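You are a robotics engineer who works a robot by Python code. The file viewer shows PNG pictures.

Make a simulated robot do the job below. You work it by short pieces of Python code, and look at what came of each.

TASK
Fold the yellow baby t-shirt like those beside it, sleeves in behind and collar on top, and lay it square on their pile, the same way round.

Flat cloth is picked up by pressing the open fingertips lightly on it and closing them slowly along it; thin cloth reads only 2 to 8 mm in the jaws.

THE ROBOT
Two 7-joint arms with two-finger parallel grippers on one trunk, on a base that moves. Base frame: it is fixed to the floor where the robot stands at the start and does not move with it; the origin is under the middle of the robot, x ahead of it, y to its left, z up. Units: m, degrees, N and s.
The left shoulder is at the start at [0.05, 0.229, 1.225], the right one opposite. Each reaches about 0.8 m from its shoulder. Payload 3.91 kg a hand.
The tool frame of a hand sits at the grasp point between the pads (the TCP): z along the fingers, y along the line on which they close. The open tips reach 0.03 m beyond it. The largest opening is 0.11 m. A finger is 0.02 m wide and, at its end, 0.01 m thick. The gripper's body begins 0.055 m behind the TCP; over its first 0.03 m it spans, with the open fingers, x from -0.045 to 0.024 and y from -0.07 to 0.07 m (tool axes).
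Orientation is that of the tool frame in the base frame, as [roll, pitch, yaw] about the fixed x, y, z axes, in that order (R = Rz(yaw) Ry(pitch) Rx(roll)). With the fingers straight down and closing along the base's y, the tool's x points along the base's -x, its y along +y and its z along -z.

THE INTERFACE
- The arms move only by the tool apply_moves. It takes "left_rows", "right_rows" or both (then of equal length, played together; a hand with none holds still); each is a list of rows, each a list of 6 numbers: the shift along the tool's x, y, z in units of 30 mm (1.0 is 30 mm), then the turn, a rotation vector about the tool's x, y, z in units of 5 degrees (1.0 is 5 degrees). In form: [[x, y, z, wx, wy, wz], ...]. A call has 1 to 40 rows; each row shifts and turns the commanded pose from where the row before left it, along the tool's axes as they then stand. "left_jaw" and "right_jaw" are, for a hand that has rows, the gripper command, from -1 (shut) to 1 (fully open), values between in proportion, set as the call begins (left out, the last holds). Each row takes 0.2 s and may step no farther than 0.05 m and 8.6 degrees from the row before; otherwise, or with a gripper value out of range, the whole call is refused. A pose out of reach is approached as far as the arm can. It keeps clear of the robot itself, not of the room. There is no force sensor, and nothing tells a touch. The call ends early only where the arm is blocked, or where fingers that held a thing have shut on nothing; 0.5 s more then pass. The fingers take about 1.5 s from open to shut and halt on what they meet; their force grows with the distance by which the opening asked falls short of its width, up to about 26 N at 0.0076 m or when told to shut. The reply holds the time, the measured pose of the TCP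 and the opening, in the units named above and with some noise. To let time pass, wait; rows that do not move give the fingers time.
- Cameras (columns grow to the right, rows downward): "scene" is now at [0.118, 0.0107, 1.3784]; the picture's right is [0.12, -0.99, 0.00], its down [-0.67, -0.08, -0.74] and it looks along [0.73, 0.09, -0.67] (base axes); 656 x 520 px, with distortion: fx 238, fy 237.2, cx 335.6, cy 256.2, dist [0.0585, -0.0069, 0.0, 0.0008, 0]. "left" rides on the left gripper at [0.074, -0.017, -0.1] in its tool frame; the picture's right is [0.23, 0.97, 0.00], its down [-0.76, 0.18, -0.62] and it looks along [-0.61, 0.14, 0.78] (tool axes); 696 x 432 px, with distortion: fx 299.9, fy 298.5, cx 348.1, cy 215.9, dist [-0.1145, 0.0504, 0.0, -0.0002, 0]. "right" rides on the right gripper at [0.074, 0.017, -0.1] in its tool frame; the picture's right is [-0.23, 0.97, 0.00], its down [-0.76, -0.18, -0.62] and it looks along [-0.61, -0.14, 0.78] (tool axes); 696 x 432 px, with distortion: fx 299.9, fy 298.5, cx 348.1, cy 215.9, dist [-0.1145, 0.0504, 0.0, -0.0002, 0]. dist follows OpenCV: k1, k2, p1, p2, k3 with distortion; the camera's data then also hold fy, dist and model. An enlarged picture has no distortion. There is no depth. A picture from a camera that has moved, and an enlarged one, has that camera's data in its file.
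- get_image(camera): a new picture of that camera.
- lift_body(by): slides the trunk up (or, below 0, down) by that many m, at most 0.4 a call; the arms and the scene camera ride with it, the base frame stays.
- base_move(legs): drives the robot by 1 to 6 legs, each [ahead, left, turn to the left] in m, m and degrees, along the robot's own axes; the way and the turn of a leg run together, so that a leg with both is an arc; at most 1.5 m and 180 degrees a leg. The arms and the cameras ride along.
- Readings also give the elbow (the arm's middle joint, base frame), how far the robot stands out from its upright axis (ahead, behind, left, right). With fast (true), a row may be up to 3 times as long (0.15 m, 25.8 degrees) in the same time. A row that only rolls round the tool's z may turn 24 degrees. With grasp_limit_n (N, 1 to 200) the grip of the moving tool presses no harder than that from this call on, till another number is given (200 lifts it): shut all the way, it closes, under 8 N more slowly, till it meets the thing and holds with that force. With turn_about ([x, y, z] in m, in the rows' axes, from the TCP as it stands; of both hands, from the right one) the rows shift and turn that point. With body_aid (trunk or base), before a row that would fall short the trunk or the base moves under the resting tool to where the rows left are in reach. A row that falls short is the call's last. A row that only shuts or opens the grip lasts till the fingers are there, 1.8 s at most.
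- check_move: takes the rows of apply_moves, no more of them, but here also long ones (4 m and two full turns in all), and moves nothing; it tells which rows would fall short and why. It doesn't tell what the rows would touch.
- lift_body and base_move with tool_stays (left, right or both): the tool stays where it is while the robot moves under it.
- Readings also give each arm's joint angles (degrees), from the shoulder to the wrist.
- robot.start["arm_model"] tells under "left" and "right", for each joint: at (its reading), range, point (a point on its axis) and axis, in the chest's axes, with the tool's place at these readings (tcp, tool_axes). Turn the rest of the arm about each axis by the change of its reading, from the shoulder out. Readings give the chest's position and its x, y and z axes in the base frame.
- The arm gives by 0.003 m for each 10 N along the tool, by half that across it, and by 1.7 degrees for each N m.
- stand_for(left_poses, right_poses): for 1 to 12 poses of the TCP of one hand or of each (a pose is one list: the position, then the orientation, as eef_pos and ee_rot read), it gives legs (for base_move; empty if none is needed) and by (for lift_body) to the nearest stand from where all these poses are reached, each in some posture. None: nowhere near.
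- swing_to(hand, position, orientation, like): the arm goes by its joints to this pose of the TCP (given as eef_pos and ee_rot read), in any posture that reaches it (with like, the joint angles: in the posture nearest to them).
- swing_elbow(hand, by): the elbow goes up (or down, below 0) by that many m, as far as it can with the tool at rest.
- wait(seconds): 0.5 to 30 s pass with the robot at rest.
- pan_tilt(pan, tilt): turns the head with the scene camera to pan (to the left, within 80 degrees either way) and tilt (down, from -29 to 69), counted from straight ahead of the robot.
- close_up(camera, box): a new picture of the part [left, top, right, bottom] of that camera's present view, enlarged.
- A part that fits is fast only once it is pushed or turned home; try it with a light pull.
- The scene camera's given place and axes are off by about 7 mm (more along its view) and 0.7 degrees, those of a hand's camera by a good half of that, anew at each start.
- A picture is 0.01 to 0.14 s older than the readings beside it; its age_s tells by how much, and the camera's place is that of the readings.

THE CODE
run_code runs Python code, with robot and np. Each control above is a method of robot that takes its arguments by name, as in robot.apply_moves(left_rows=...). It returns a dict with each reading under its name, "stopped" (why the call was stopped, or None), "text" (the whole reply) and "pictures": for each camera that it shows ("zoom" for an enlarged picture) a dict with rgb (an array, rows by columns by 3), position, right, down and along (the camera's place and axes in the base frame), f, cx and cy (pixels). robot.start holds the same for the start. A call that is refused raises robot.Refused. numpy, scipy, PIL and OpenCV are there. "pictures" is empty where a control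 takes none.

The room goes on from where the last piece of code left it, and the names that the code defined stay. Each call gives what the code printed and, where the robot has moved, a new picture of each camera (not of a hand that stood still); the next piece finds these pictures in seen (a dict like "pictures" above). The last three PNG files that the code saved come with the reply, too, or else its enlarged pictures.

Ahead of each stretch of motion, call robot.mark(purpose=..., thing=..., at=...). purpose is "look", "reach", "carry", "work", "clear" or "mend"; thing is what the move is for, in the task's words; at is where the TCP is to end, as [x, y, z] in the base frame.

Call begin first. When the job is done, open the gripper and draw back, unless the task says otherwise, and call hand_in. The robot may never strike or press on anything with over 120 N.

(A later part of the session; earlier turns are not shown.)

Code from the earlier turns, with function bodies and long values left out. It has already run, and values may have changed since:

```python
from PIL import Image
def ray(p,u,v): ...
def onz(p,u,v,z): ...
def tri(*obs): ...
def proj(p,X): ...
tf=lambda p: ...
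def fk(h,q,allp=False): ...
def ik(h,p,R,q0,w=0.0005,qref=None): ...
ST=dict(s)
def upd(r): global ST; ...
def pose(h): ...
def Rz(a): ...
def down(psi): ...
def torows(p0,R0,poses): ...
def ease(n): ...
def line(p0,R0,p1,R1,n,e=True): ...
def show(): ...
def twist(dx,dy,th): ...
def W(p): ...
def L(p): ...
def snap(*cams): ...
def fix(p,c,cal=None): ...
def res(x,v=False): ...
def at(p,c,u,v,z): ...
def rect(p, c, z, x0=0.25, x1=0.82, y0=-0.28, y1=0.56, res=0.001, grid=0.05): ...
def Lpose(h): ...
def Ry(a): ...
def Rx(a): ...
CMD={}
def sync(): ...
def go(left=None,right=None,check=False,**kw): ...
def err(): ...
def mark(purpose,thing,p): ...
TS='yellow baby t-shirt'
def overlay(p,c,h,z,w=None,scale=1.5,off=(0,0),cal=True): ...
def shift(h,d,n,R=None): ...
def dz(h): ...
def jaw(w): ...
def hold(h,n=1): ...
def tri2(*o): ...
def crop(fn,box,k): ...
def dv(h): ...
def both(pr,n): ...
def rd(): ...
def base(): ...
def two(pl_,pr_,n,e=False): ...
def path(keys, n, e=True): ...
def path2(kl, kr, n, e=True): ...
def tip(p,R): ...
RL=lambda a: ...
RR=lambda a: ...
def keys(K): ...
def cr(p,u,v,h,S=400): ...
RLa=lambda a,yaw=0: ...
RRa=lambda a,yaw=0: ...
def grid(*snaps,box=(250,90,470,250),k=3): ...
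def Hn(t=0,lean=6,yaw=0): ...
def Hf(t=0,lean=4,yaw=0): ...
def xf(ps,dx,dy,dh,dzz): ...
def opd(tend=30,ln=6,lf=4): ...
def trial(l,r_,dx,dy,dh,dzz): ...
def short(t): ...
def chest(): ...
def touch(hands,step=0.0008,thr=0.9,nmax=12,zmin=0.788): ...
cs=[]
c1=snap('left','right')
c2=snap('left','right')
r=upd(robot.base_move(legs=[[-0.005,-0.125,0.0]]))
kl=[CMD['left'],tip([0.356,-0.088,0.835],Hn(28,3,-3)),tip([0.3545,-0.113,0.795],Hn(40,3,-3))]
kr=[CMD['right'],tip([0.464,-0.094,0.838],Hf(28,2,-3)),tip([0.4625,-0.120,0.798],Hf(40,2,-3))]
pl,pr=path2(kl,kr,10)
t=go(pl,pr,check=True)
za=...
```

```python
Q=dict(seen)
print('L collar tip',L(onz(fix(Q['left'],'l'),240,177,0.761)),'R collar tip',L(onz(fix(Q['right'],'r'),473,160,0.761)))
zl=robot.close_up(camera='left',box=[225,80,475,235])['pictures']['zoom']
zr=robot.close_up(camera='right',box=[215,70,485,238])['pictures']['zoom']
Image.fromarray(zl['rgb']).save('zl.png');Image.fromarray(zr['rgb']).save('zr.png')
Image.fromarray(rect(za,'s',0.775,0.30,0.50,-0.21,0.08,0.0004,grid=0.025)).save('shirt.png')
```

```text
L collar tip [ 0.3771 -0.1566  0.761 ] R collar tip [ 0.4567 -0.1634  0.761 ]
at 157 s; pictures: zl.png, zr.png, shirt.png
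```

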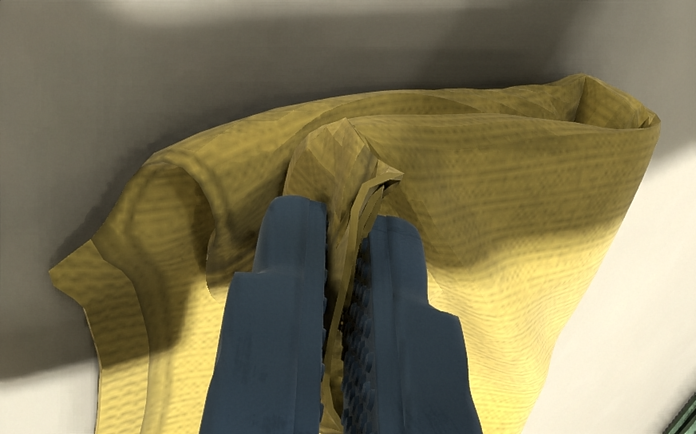

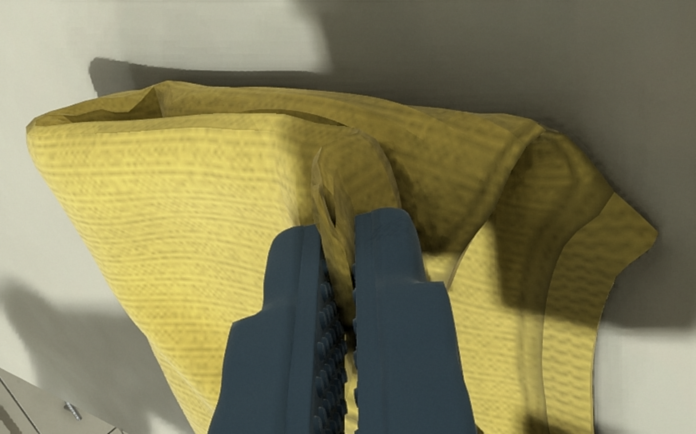

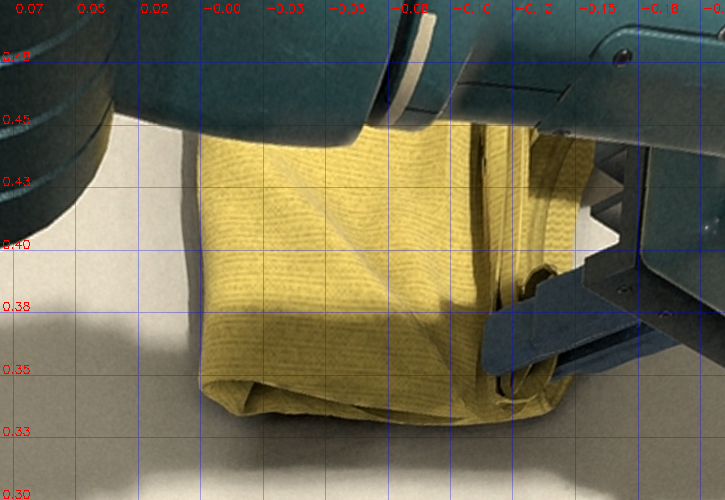

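```python
mark('clear',TS,[0.355,-0.15,0.86])
go(hold('left',2),hold('right',2),left_jaw=jaw(0.02),right_jaw=jaw(0.02))
d0=snap('left','right')
kl=[CMD['left']]+[tip([0.3545,y,z],Hn(t,3,-3)) for y,z,t in[(-0.132,0.799,33),(-0.152,0.81,22),(-0.15,0.83,8)]]
kr=[CMD['right']]+[tip([0.4625,y-0.006,z+0.003],Hf(t,2,-3)) for y,z,t in[(-0.132,0.799,33),(-0.152,0.81,22),(-0.15,0.83,8)]]
pl,pr=path2(kl,kr,10);t=go(pl,pr,check=True);print(t)
if t.startswith('every'):
    go(pl,pr);err()
    za=robot.close_up(camera='scene',box=[300,290,460,400])['pictures']['zoom'];Image.fromarray(za['rgb']).save('za.png')
grid(d0)
```

```text
every row is in reach
left [ 0.3523 -0.154   0.861 ] d(mm) [-0.5  0.1  1.3] rot [-0.  -0.1 -0.3] w 0.0202 [76.7, -6.4, -91.1, 87.5, 73.8, -97.9, 90.6]
right [ 0.4627 -0.1599  0.8637] d(mm) [-0.6  0.3  1. ] rot [0.2 0.1 0. ] w 0.0197 [62.8, 31.1, -66.5, 95.3, 73.4, -94.0, -119.2]
at 160 s; pictures: scene, right, left, za.png, grid.png
```

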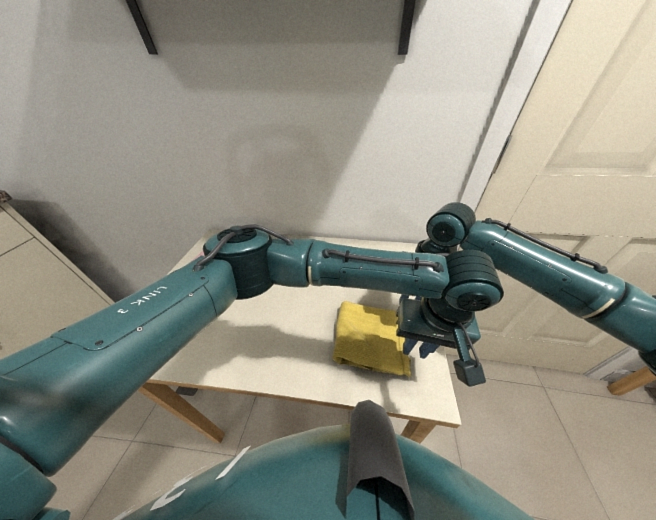

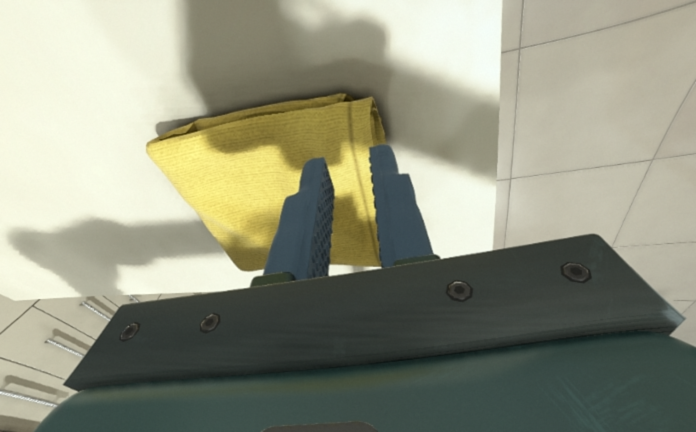

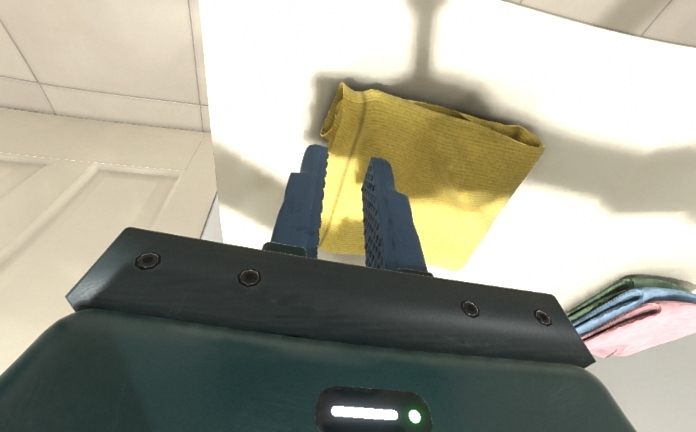

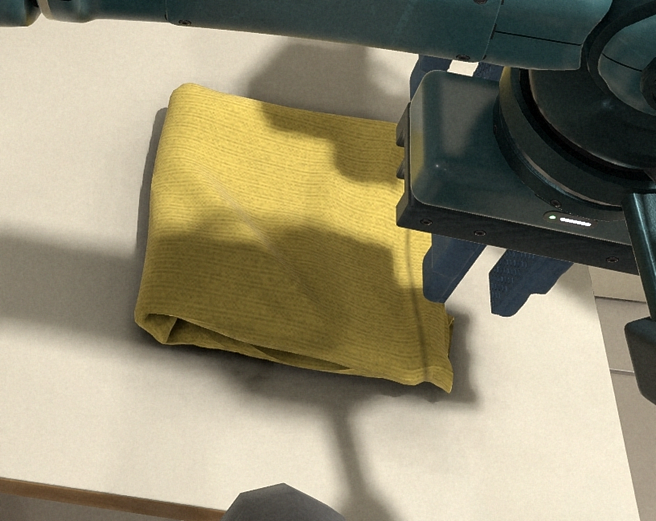

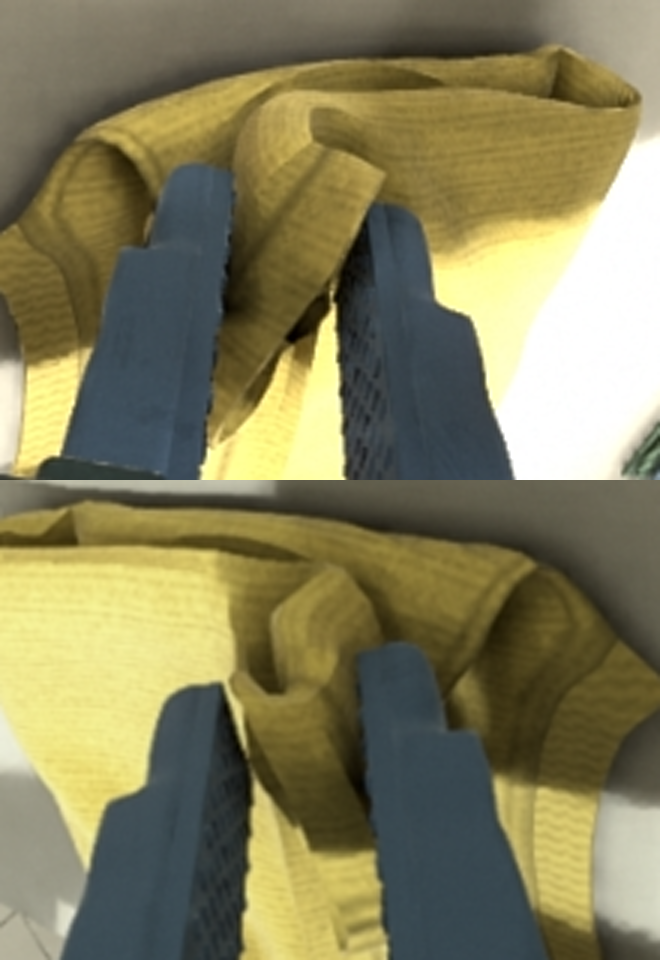

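```python
Q=dict(seen);zQ=za
zl=robot.close_up(camera='left',box=[290,60,570,285])['pictures']['zoom']
zr=robot.close_up(camera='right',box=[135,70,415,285])['pictures']['zoom']
print('hem near corner',tri2(('s',za,451,392),('l',Q['left'],342,82)))
print('fold near corner',tri2(('s',za,136,318),('l',Q['left'],545,148)))
print('fold far corner',tri2(('s',za,178,85),('r',Q['right'],146,148)))
print('collar tip near',tri2(('s',za,454,318),('l',Q['left'],320,135)))
for z in(0.768,0.775,0.782):print(z,'hem far',L(onz(fix(Q['right'],'r'),372,97,z)),'hem near',L(onz(fix(Q['left'],'l'),342,82,z)), L(onz(fix(Q['left'],'l'),318,253,z)))
print('collar far',L(onz(fix(Q['right'],'r'),386,138,0.761)))
Image.fromarray(zl['rgb']).save('zl.png');Image.fromarray(zr['rgb']).save('zr.png')
Image.fromarray(np.hstack([rect(za,'s',0.775,0.30,0.52,-0.21,0.04,0.0005,grid=0.025),rect(Q['left'],'l',0.775,0.30,0.52,-0.21,0.04,0.0005,grid=0.025),rect(Q['right'],'r',0.775,0.30,0.52,-0.21,0.04,0.0005,grid=0.025)])).save('shirt.png')
```

```text
hem near corner (array([ 0.3216, -0.1521,  0.7967]), [0.0038, 0.0038])
fold near corner (array([ 0.34  , -0.0017,  0.8034]), [0.0068, 0.0068])
fold far corner (array([ 0.4882, -0.0067,  0.7871]), [0.0007, 0.0007])
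collar tip near (array([ 0.3585, -0.1591,  0.7934]), [0.0029, 0.0029])
0.768 hem far [ 0.4759 -0.165   0.768 ] hem near [ 0.3348 -0.1463  0.768 ] [ 0.5103 -0.1437  0.768 ]
0.775 hem far [ 0.4782 -0.1661  0.775 ] hem near [ 0.3325 -0.1474  0.775 ] [ 0.5018 -0.145   0.775 ]
0.782 hem far [ 0.4805 -0.1672  0.782 ] hem near [ 0.3302 -0.1486  0.782 ] [ 0.4934 -0.1462  0.782 ]
collar far [ 0.4437 -0.1663  0.761 ]
at 160 s; pictures: zl.png, zr.png, shirt.png
```

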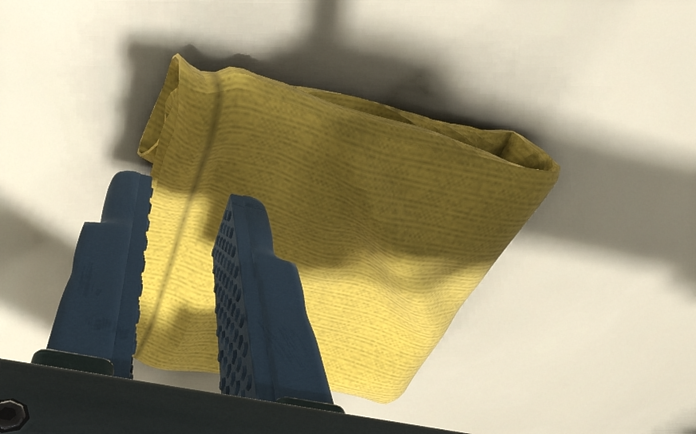

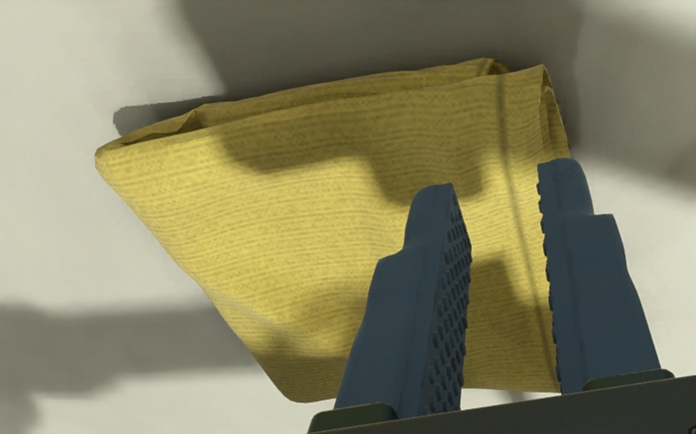

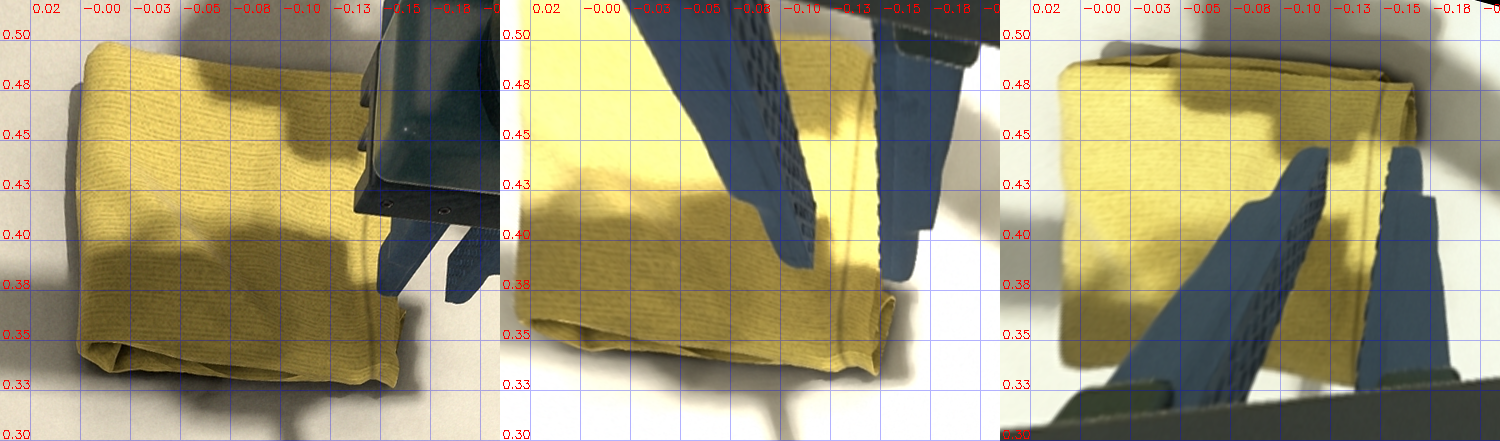

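```python
mark('reach',TS,[0.356,-0.14,0.797])
kl=[CMD['left'],tip([0.356,-0.1365,0.803],Hn(9,2,-3))];kr=[CMD['right'],tip([0.461,-0.1435,0.806],Hf(9,2,-3))]
pl,pr=path2(kl,kr,6);t=go(pl,pr,check=True);print(t)
go(pl,pr,left_jaw=jaw(0.063),right_jaw=jaw(0.063));err()
N0=snap('left','right')
Image.fromarray(np.vstack([overlay(N0['right'],'r','right',0.772,cal=False,scale=2)[50:550,200:1200],overlay(N0['left'],'l','left',0.768,cal=False,scale=2)[50:550,200:1200]])).save('ov.png')
za=robot.close_up(camera='scene',box=[320,310,450,400])['pictures']['zoom'];Image.fromarray(za['rgb']).save('za.png')
```

```text
every row is in reach
left [ 0.354  -0.1414  0.8332] d(mm) [-0.7 -0.3  0.6] rot [-0.2  0.1 -0.1] w 0.0634 [74.1, -4.7, -93.2, 87.0, 72.3, -96.2, 89.4]
right [ 0.4617 -0.1492  0.8364] d(mm) [-0.1 -0.9  0.8] rot [ 0.   0.1 -0. ] w 0.063 [60.3, 29.7, -67.8, 93.7, 71.1, -90.6, -119.7]
at 162 s; pictures: scene, right, left, ov.png, za.png
```

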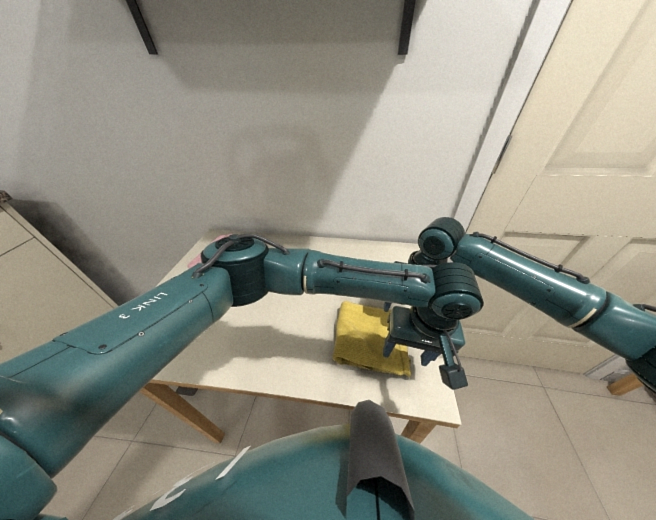

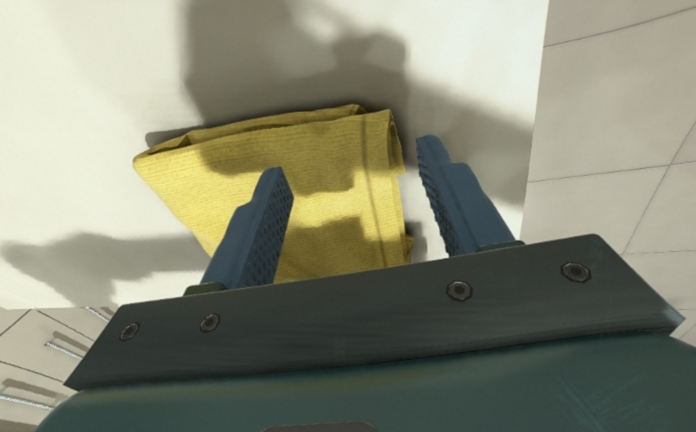

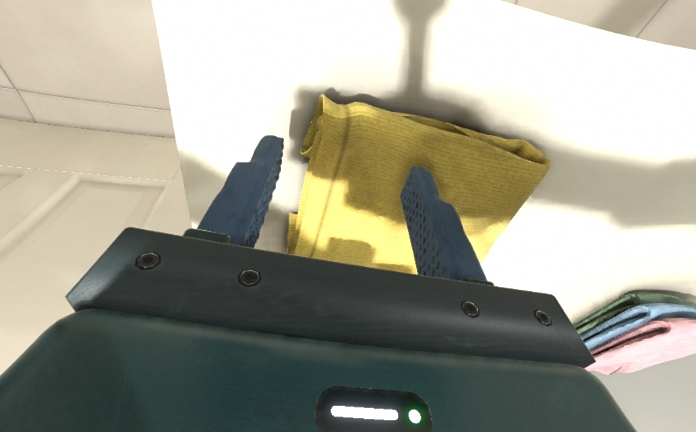

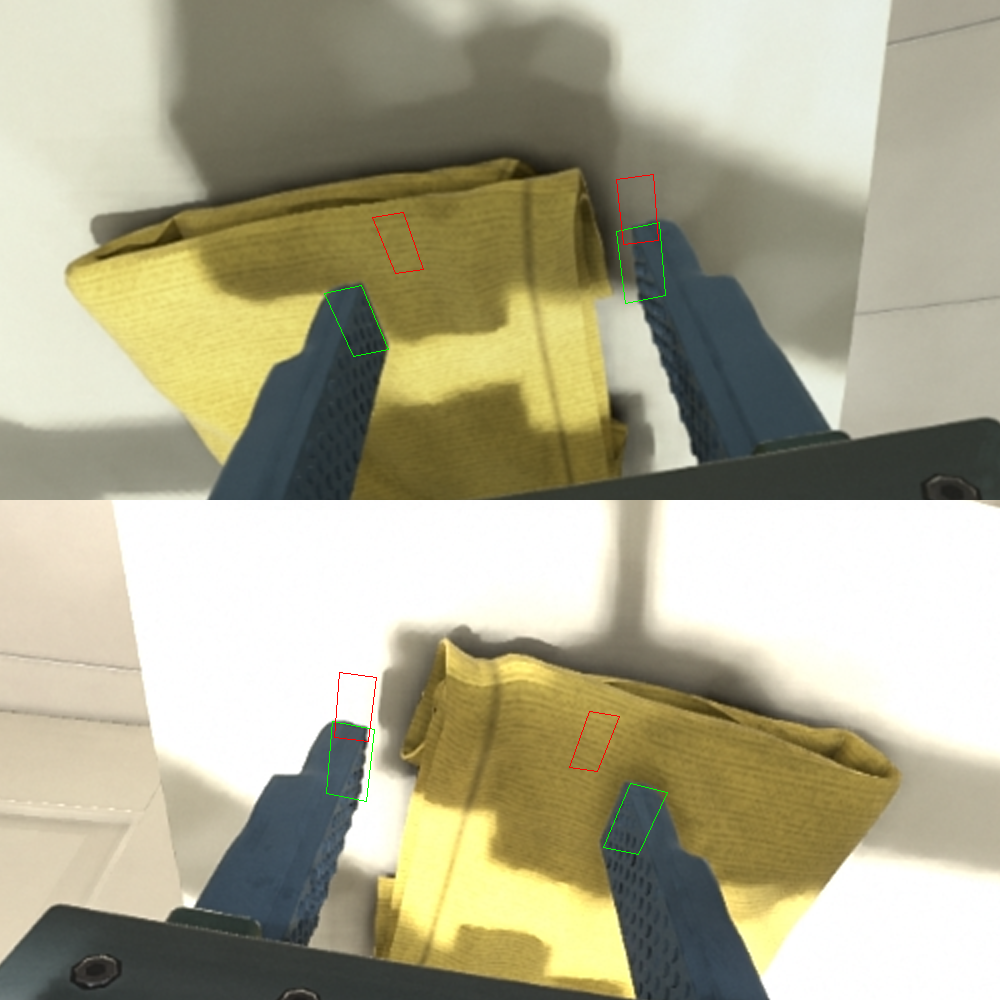

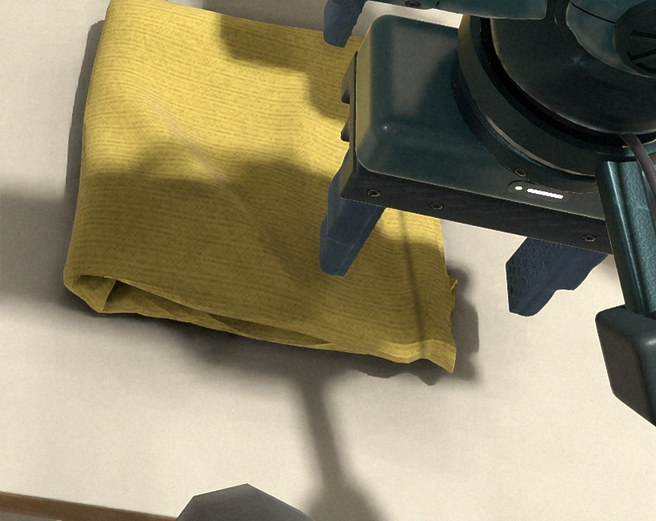

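```python
kl=[CMD['left'],tip([0.355,-0.131,0.7725],Hn(9,2,-3))];kr=[CMD['right'],tip([0.460,-0.1385,0.7745],Hf(9,2,-3))]
pl,pr=path2(kl,kr,6);go(pl,pr);err()
touch(['left','right'],step=0.001,thr=0.9,nmax=11,zmin=0.7915)
err();c0=snap('left','right');grid(c0,box=(220,70,480,260))
```

```text
left [ 0.353  -0.1356  0.8026] d(mm) [-0.7  0.1  0.5] rot [-0.2  0.1 -0.2] w 0.0634 [71.3, -3.9, -95.6, 86.2, 69.5, -93.4, 88.8]
right [ 0.4602 -0.1437  0.8045] d(mm) [-0.6 -0.4  0.4] rot [ 0.1  0.1 -0. ] w 0.063 [57.6, 28.6, -69.4, 91.4, 68.4, -87.2, -120.7]
[('left', 0.8011, 0.6), ('right', 0.8031, -0.0)]
[('left', 0.8001, 0.7), ('right', 0.8021, -0.0)]
[('left', 0.7991, 0.7), ('right', 0.8011, 0.2)]
[('left', 0.7981, 0.8), ('right', 0.8001, 0.1)]
[('left', 0.7971, 0.8), ('right', 0.7991, 0.2)]
[('left', 0.7961, 0.7), ('right', 0.7981, 0.7)]
[('left', 0.7951, 0.9), ('right', 0.7971, 1.3)]
[('left', 0.7941, 0.9), ('right', 0.7971, 1.3)]
[('left', 0.7931, 1.1), ('right', 0.7971, 1.3)]
[('left', 0.7921, 1.0), ('right', 0.7971, 1.3)]
[('left', 0.7911, 1.4), ('right', 0.7971, 1.3)]
left [ 0.3532 -0.1362  0.7925] d(mm) [-0.5 -0.6  1.4] rot [-0.2  0.1 -0.2] w 0.0634 [70.3, -4.2, -96.4, 85.1, 68.6, -92.5, 88.3]
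right [ 0.4604 -0.1442  0.7984] d(mm) [-0.4 -1.   1.3] rot [ 0.1  0.  -0. ] w 0.063 [57.1, 28.5, -69.7, 90.9, 68.0, -86.5, -121.0]
at 170 s; pictures: scene, right, left, grid.png
```

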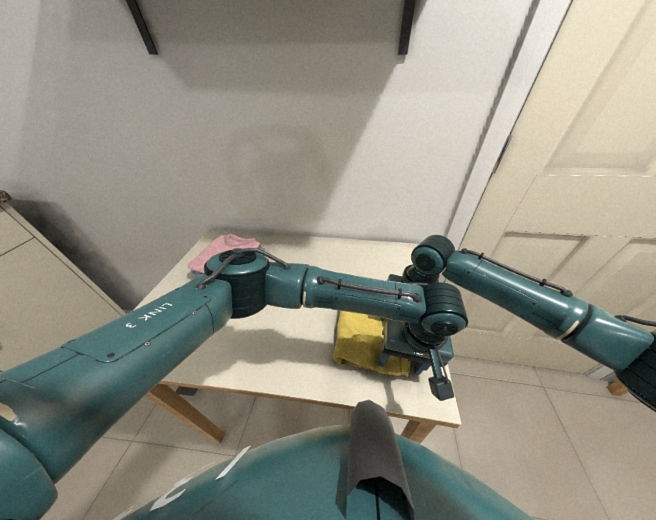

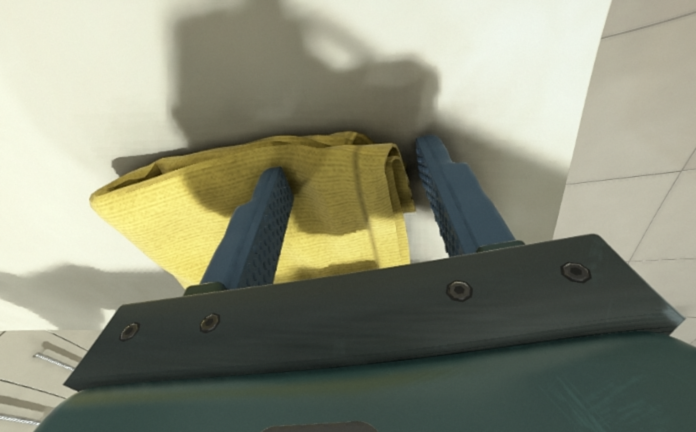

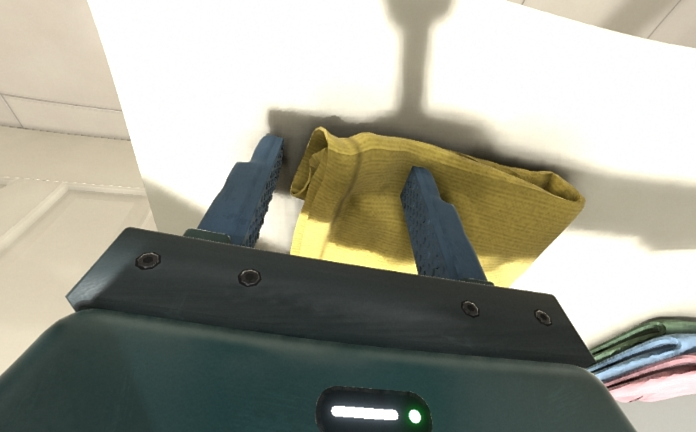

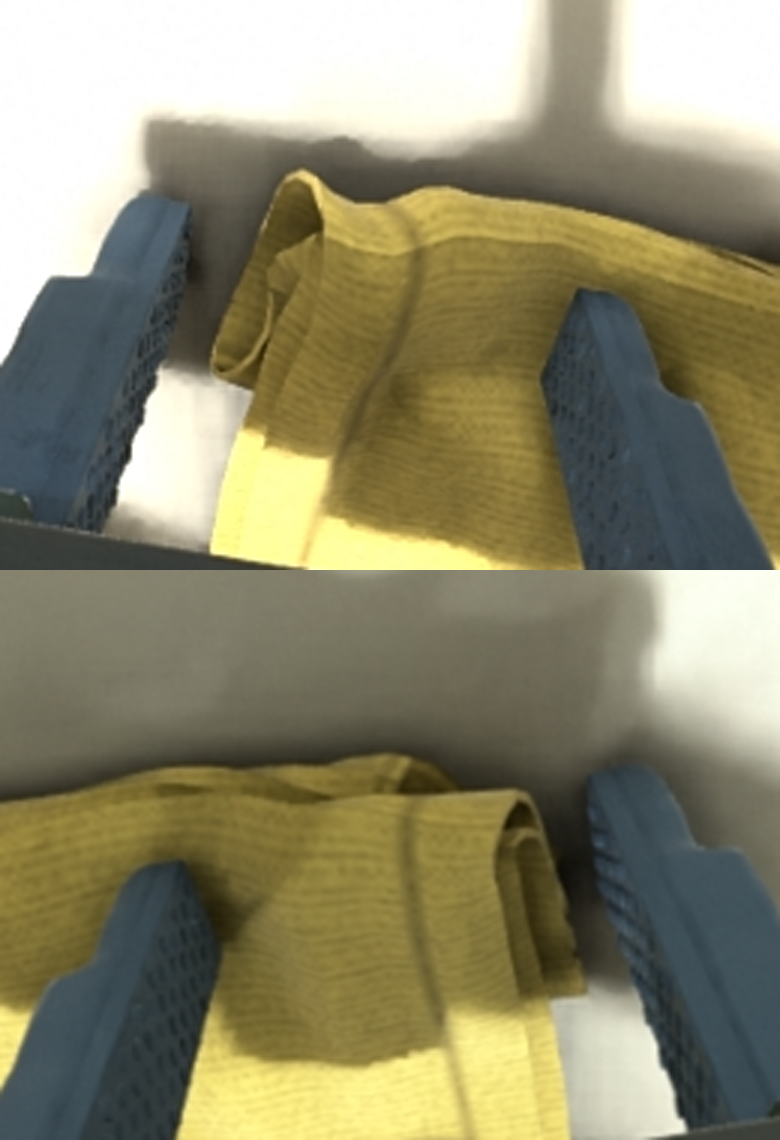

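```python
TP={h:CMD[h][0]+CMD[h][1][:,2]*0.03 for h in CMD};print(TP)
def closestep(w,t,up):
    go([tip(TP['left']+[0,0,up],Hn(t,2,-3))],[tip(TP['right']+[0,0,up],Hf(t,2,-3))],left_jaw=jaw(w),right_jaw=jaw(w))
    print(w,dv('left'),dv('right'),ST['left_gripper_width'],ST['right_gripper_width'])
mark('work',TS,[0.354,-0.14,0.793])
cs=[]
closestep(0.053,10.6,0);closestep(0.043,12.6,0.0002);cs.append(snap('left','right'))
closestep(0.033,15.3,0.0005);cs.append(snap('left','right'))
grid(*cs,box=(240,80,460,250))
```

```text
{'left': array([ 0.355 , -0.131 ,  0.7615]), 'right': array([ 0.46  , -0.1385,  0.7675])}
0.053 [-0.4 -0.2  1. ] [-0.7 -1.2  1.3] 0.0525 0.0533
0.043 [-0.3 -1.1  1.8] [-0.9 -0.2  1.4] 0.0426 0.0424
0.033 [-0.6 -1.3  1.2] [-1.  -1.4  1.3] 0.033 0.0325
at 173 s; pictures: scene, right, left, grid.png
```

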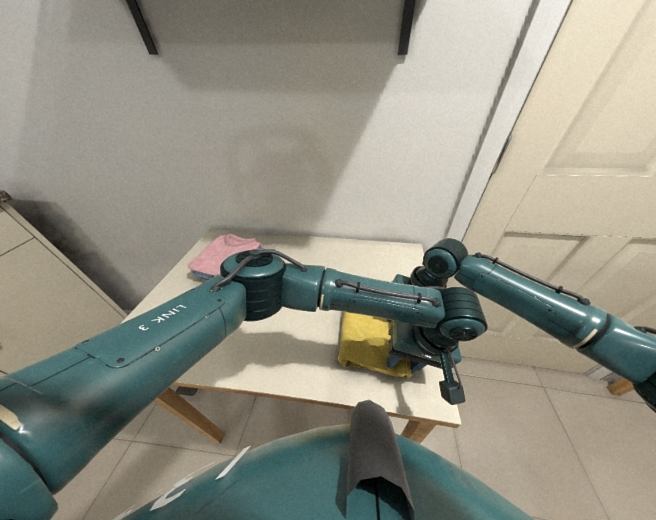

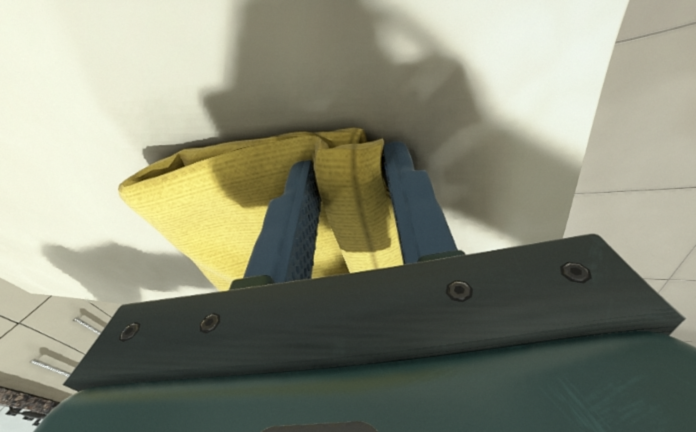

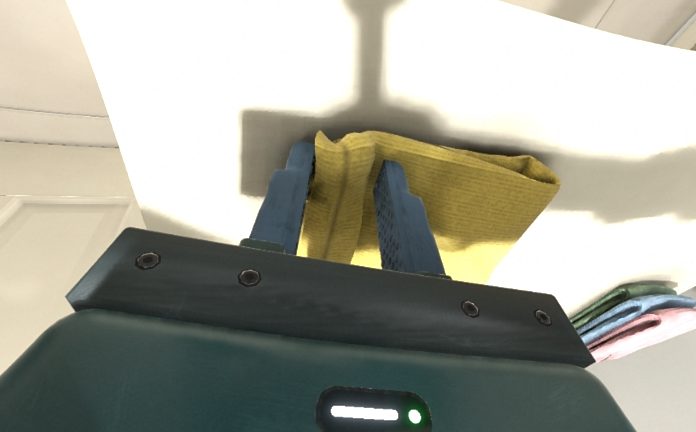

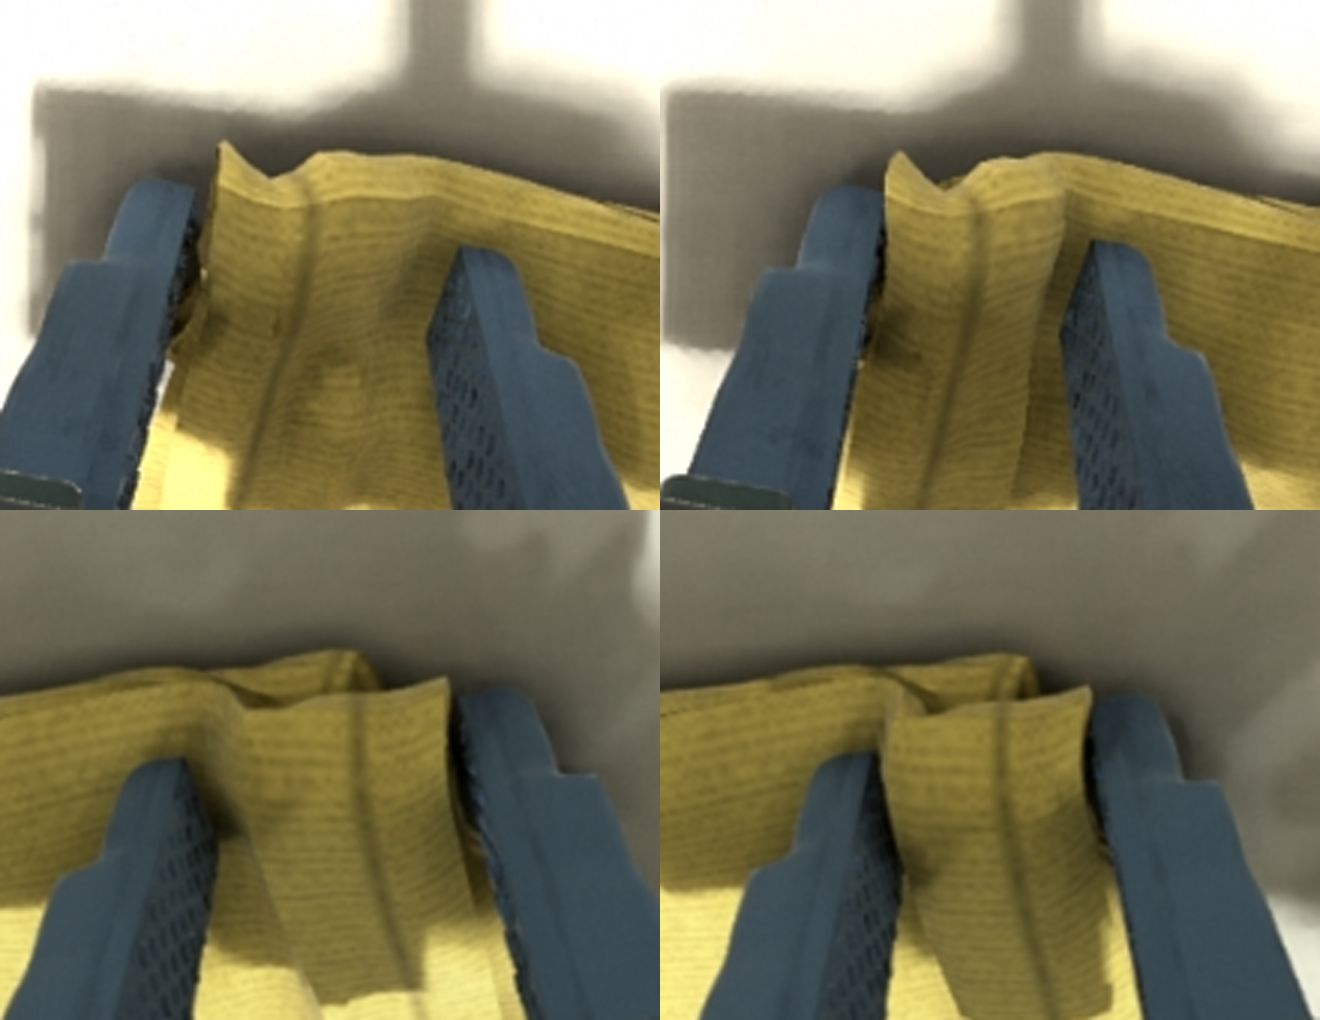

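```python
closestep(0.024,17.5,0.0008);e0=snap('left','right')
go([tip(TP['left']+[0,0,0.0018],Hn(18,2,-3))]*3,[tip(TP['right']+[0,0,0.0018],Hf(18,2,-3))]*3,left_jaw=-1,right_jaw=-1);err();e1=snap('left','right')
kl=[CMD['left'],tip(TP['left']+[0,0.005,0.03],Hn(12,2,-3))];kr=[CMD['right'],tip(TP['right']+[0,0.005,0.03],Hf(12,2,-3))]
pl,pr=path2(kl,kr,5);go(pl,pr);err();e2=snap('left','right')
grid(e0,e1,e2,box=(260,80,440,250))
za=robot.close_up(camera='scene',box=[320,310,450,400])['pictures']['zoom'];Image.fromarray(za['rgb']).save('za.png')
```

```text
0.024 [-0.4  0.1  1.6] [-1.  -0.7  0.7] 0.0233 0.0231
left [ 0.353  -0.1408  0.7943] d(mm) [-0.5 -0.6  2.5] rot [ 0.3 -0.3 -0.3] w 0.0086 [71.2, -11.2, -98.8, 77.1, 70.0, -99.5, 87.6]
right [ 0.4594 -0.1478  0.7996] d(mm) [-1.2  0.   1.8] rot [ 0.3 -0.  -0.1] w 0.008 [53.4, 32.8, -65.5, 92.9, 72.2, -79.8, -125.6]
left [ 0.353  -0.1325  0.8219] d(mm) [-0.6 -0.4  1.1] rot [ 0.1 -0.   0. ] w 0.008 [73.7, -5.2, -95.1, 86.0, 71.9, -97.5, 89.6]
right [ 0.4601 -0.14    0.827 ] d(mm) [-0.6 -0.2  0.2] rot [ 0.2 -0.1 -0.1] w 0.0078 [58.3, 29.8, -67.1, 93.8, 70.9, -87.4, -120.3]
at 177 s; pictures: scene, right, left, grid.png, za.png
```

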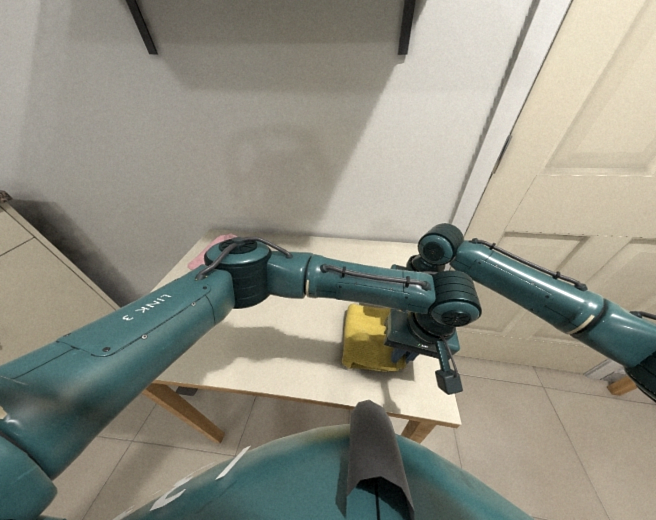

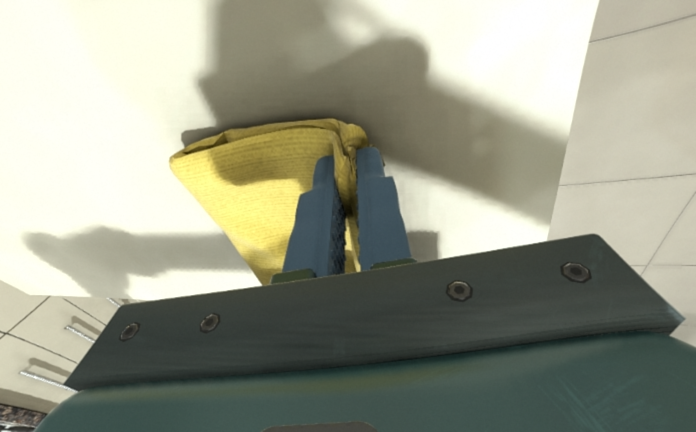

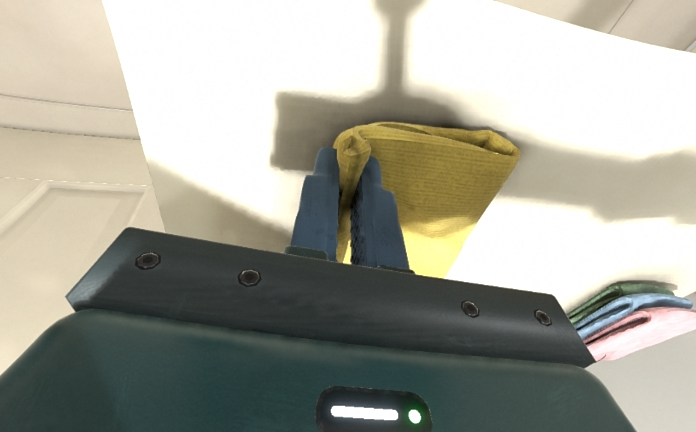

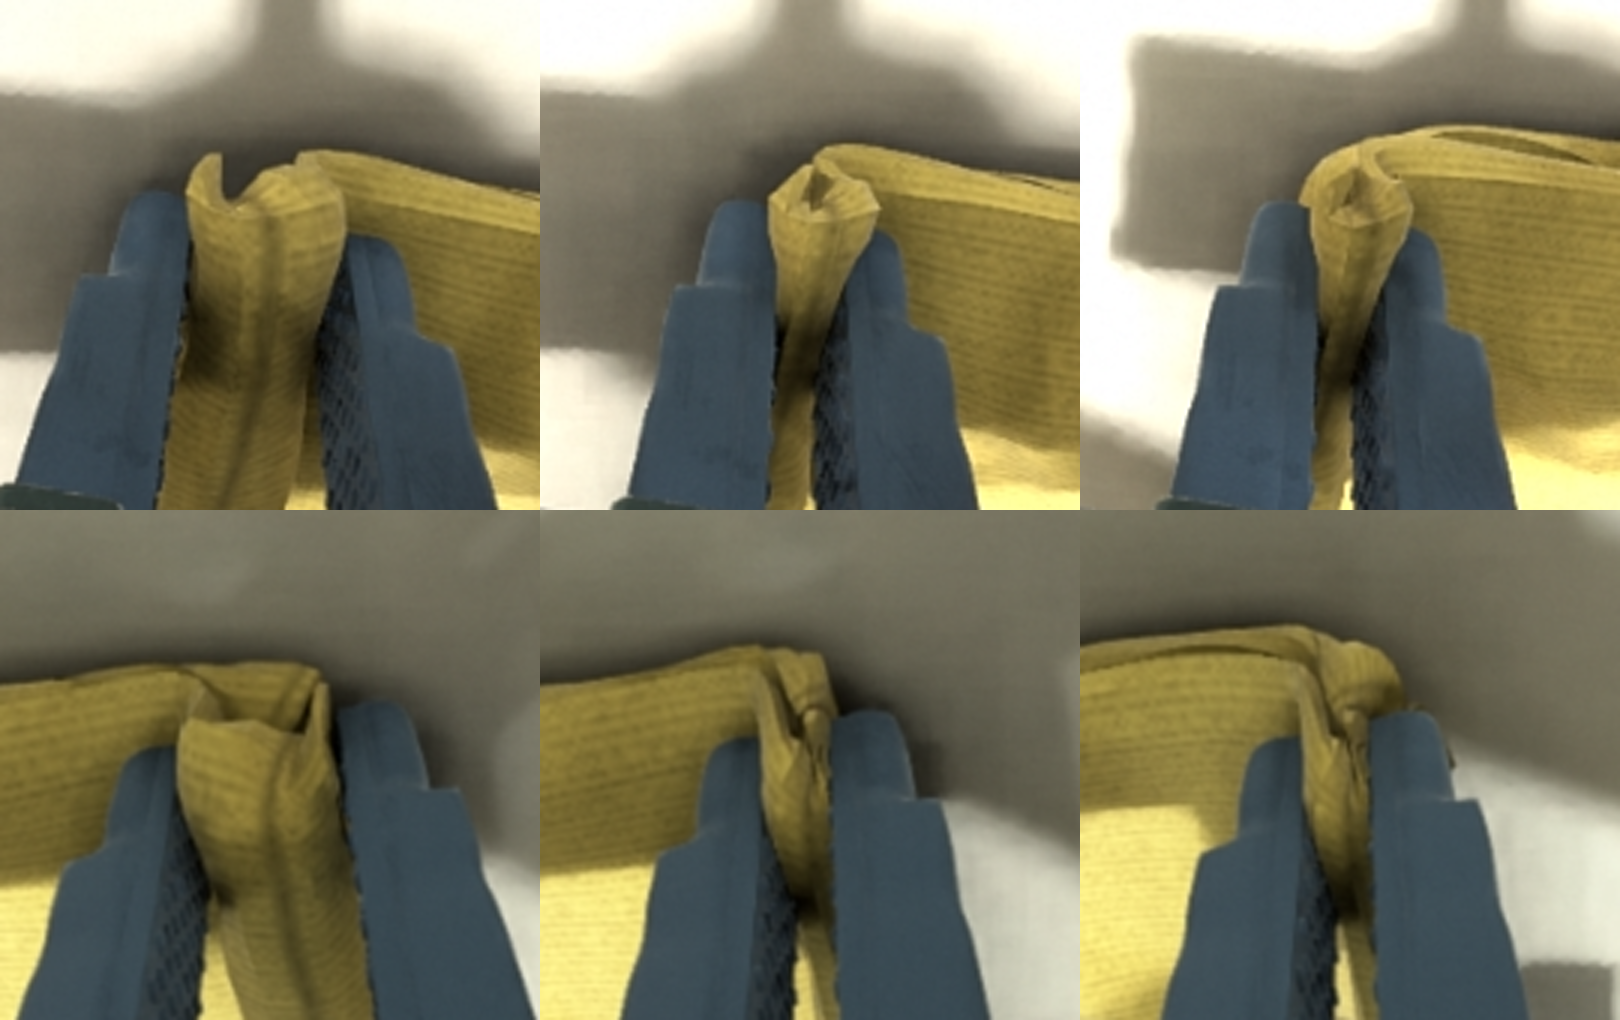

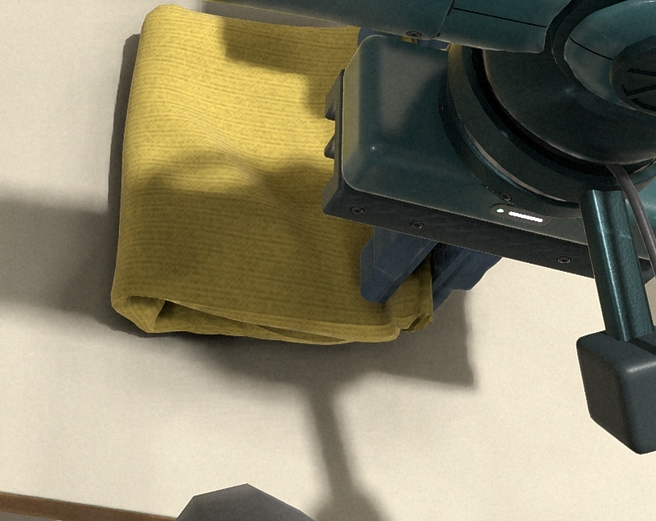

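```python
kl=[CMD['left'],tip(TP['left']+[0,0.018,0.062],Hn(4,2,-3))];kr=[CMD['right'],tip(TP['right']+[0,0.018,0.060],Hf(4,2,-3))]
pl,pr=path2(kl,kr,5);go(pl,pr);err();e3=snap('left','right')
grid(e2,e3,box=(240,70,470,250))
za=robot.close_up(camera='scene',box=[320,300,450,390])['pictures']['zoom'];Image.fromarray(za['rgb']).save('za.png')
```

```text
left [ 0.3533 -0.1159  0.8547] d(mm) [-0.5 -0.9  1.3] rot [-0.1  0.  -0.1] w 0.008 [74.7, 3.1, -89.8, 96.7, 72.8, -95.1, 90.4]
right [ 0.4597 -0.1232  0.8576] d(mm) [-1.2 -0.5  0.2] rot [ 0.2 -0.1 -0. ] w 0.0078 [64.2, 23.9, -69.4, 92.3, 70.1, -96.6, -114.7]
at 179 s; pictures: scene, right, left, grid.png, za.png
```

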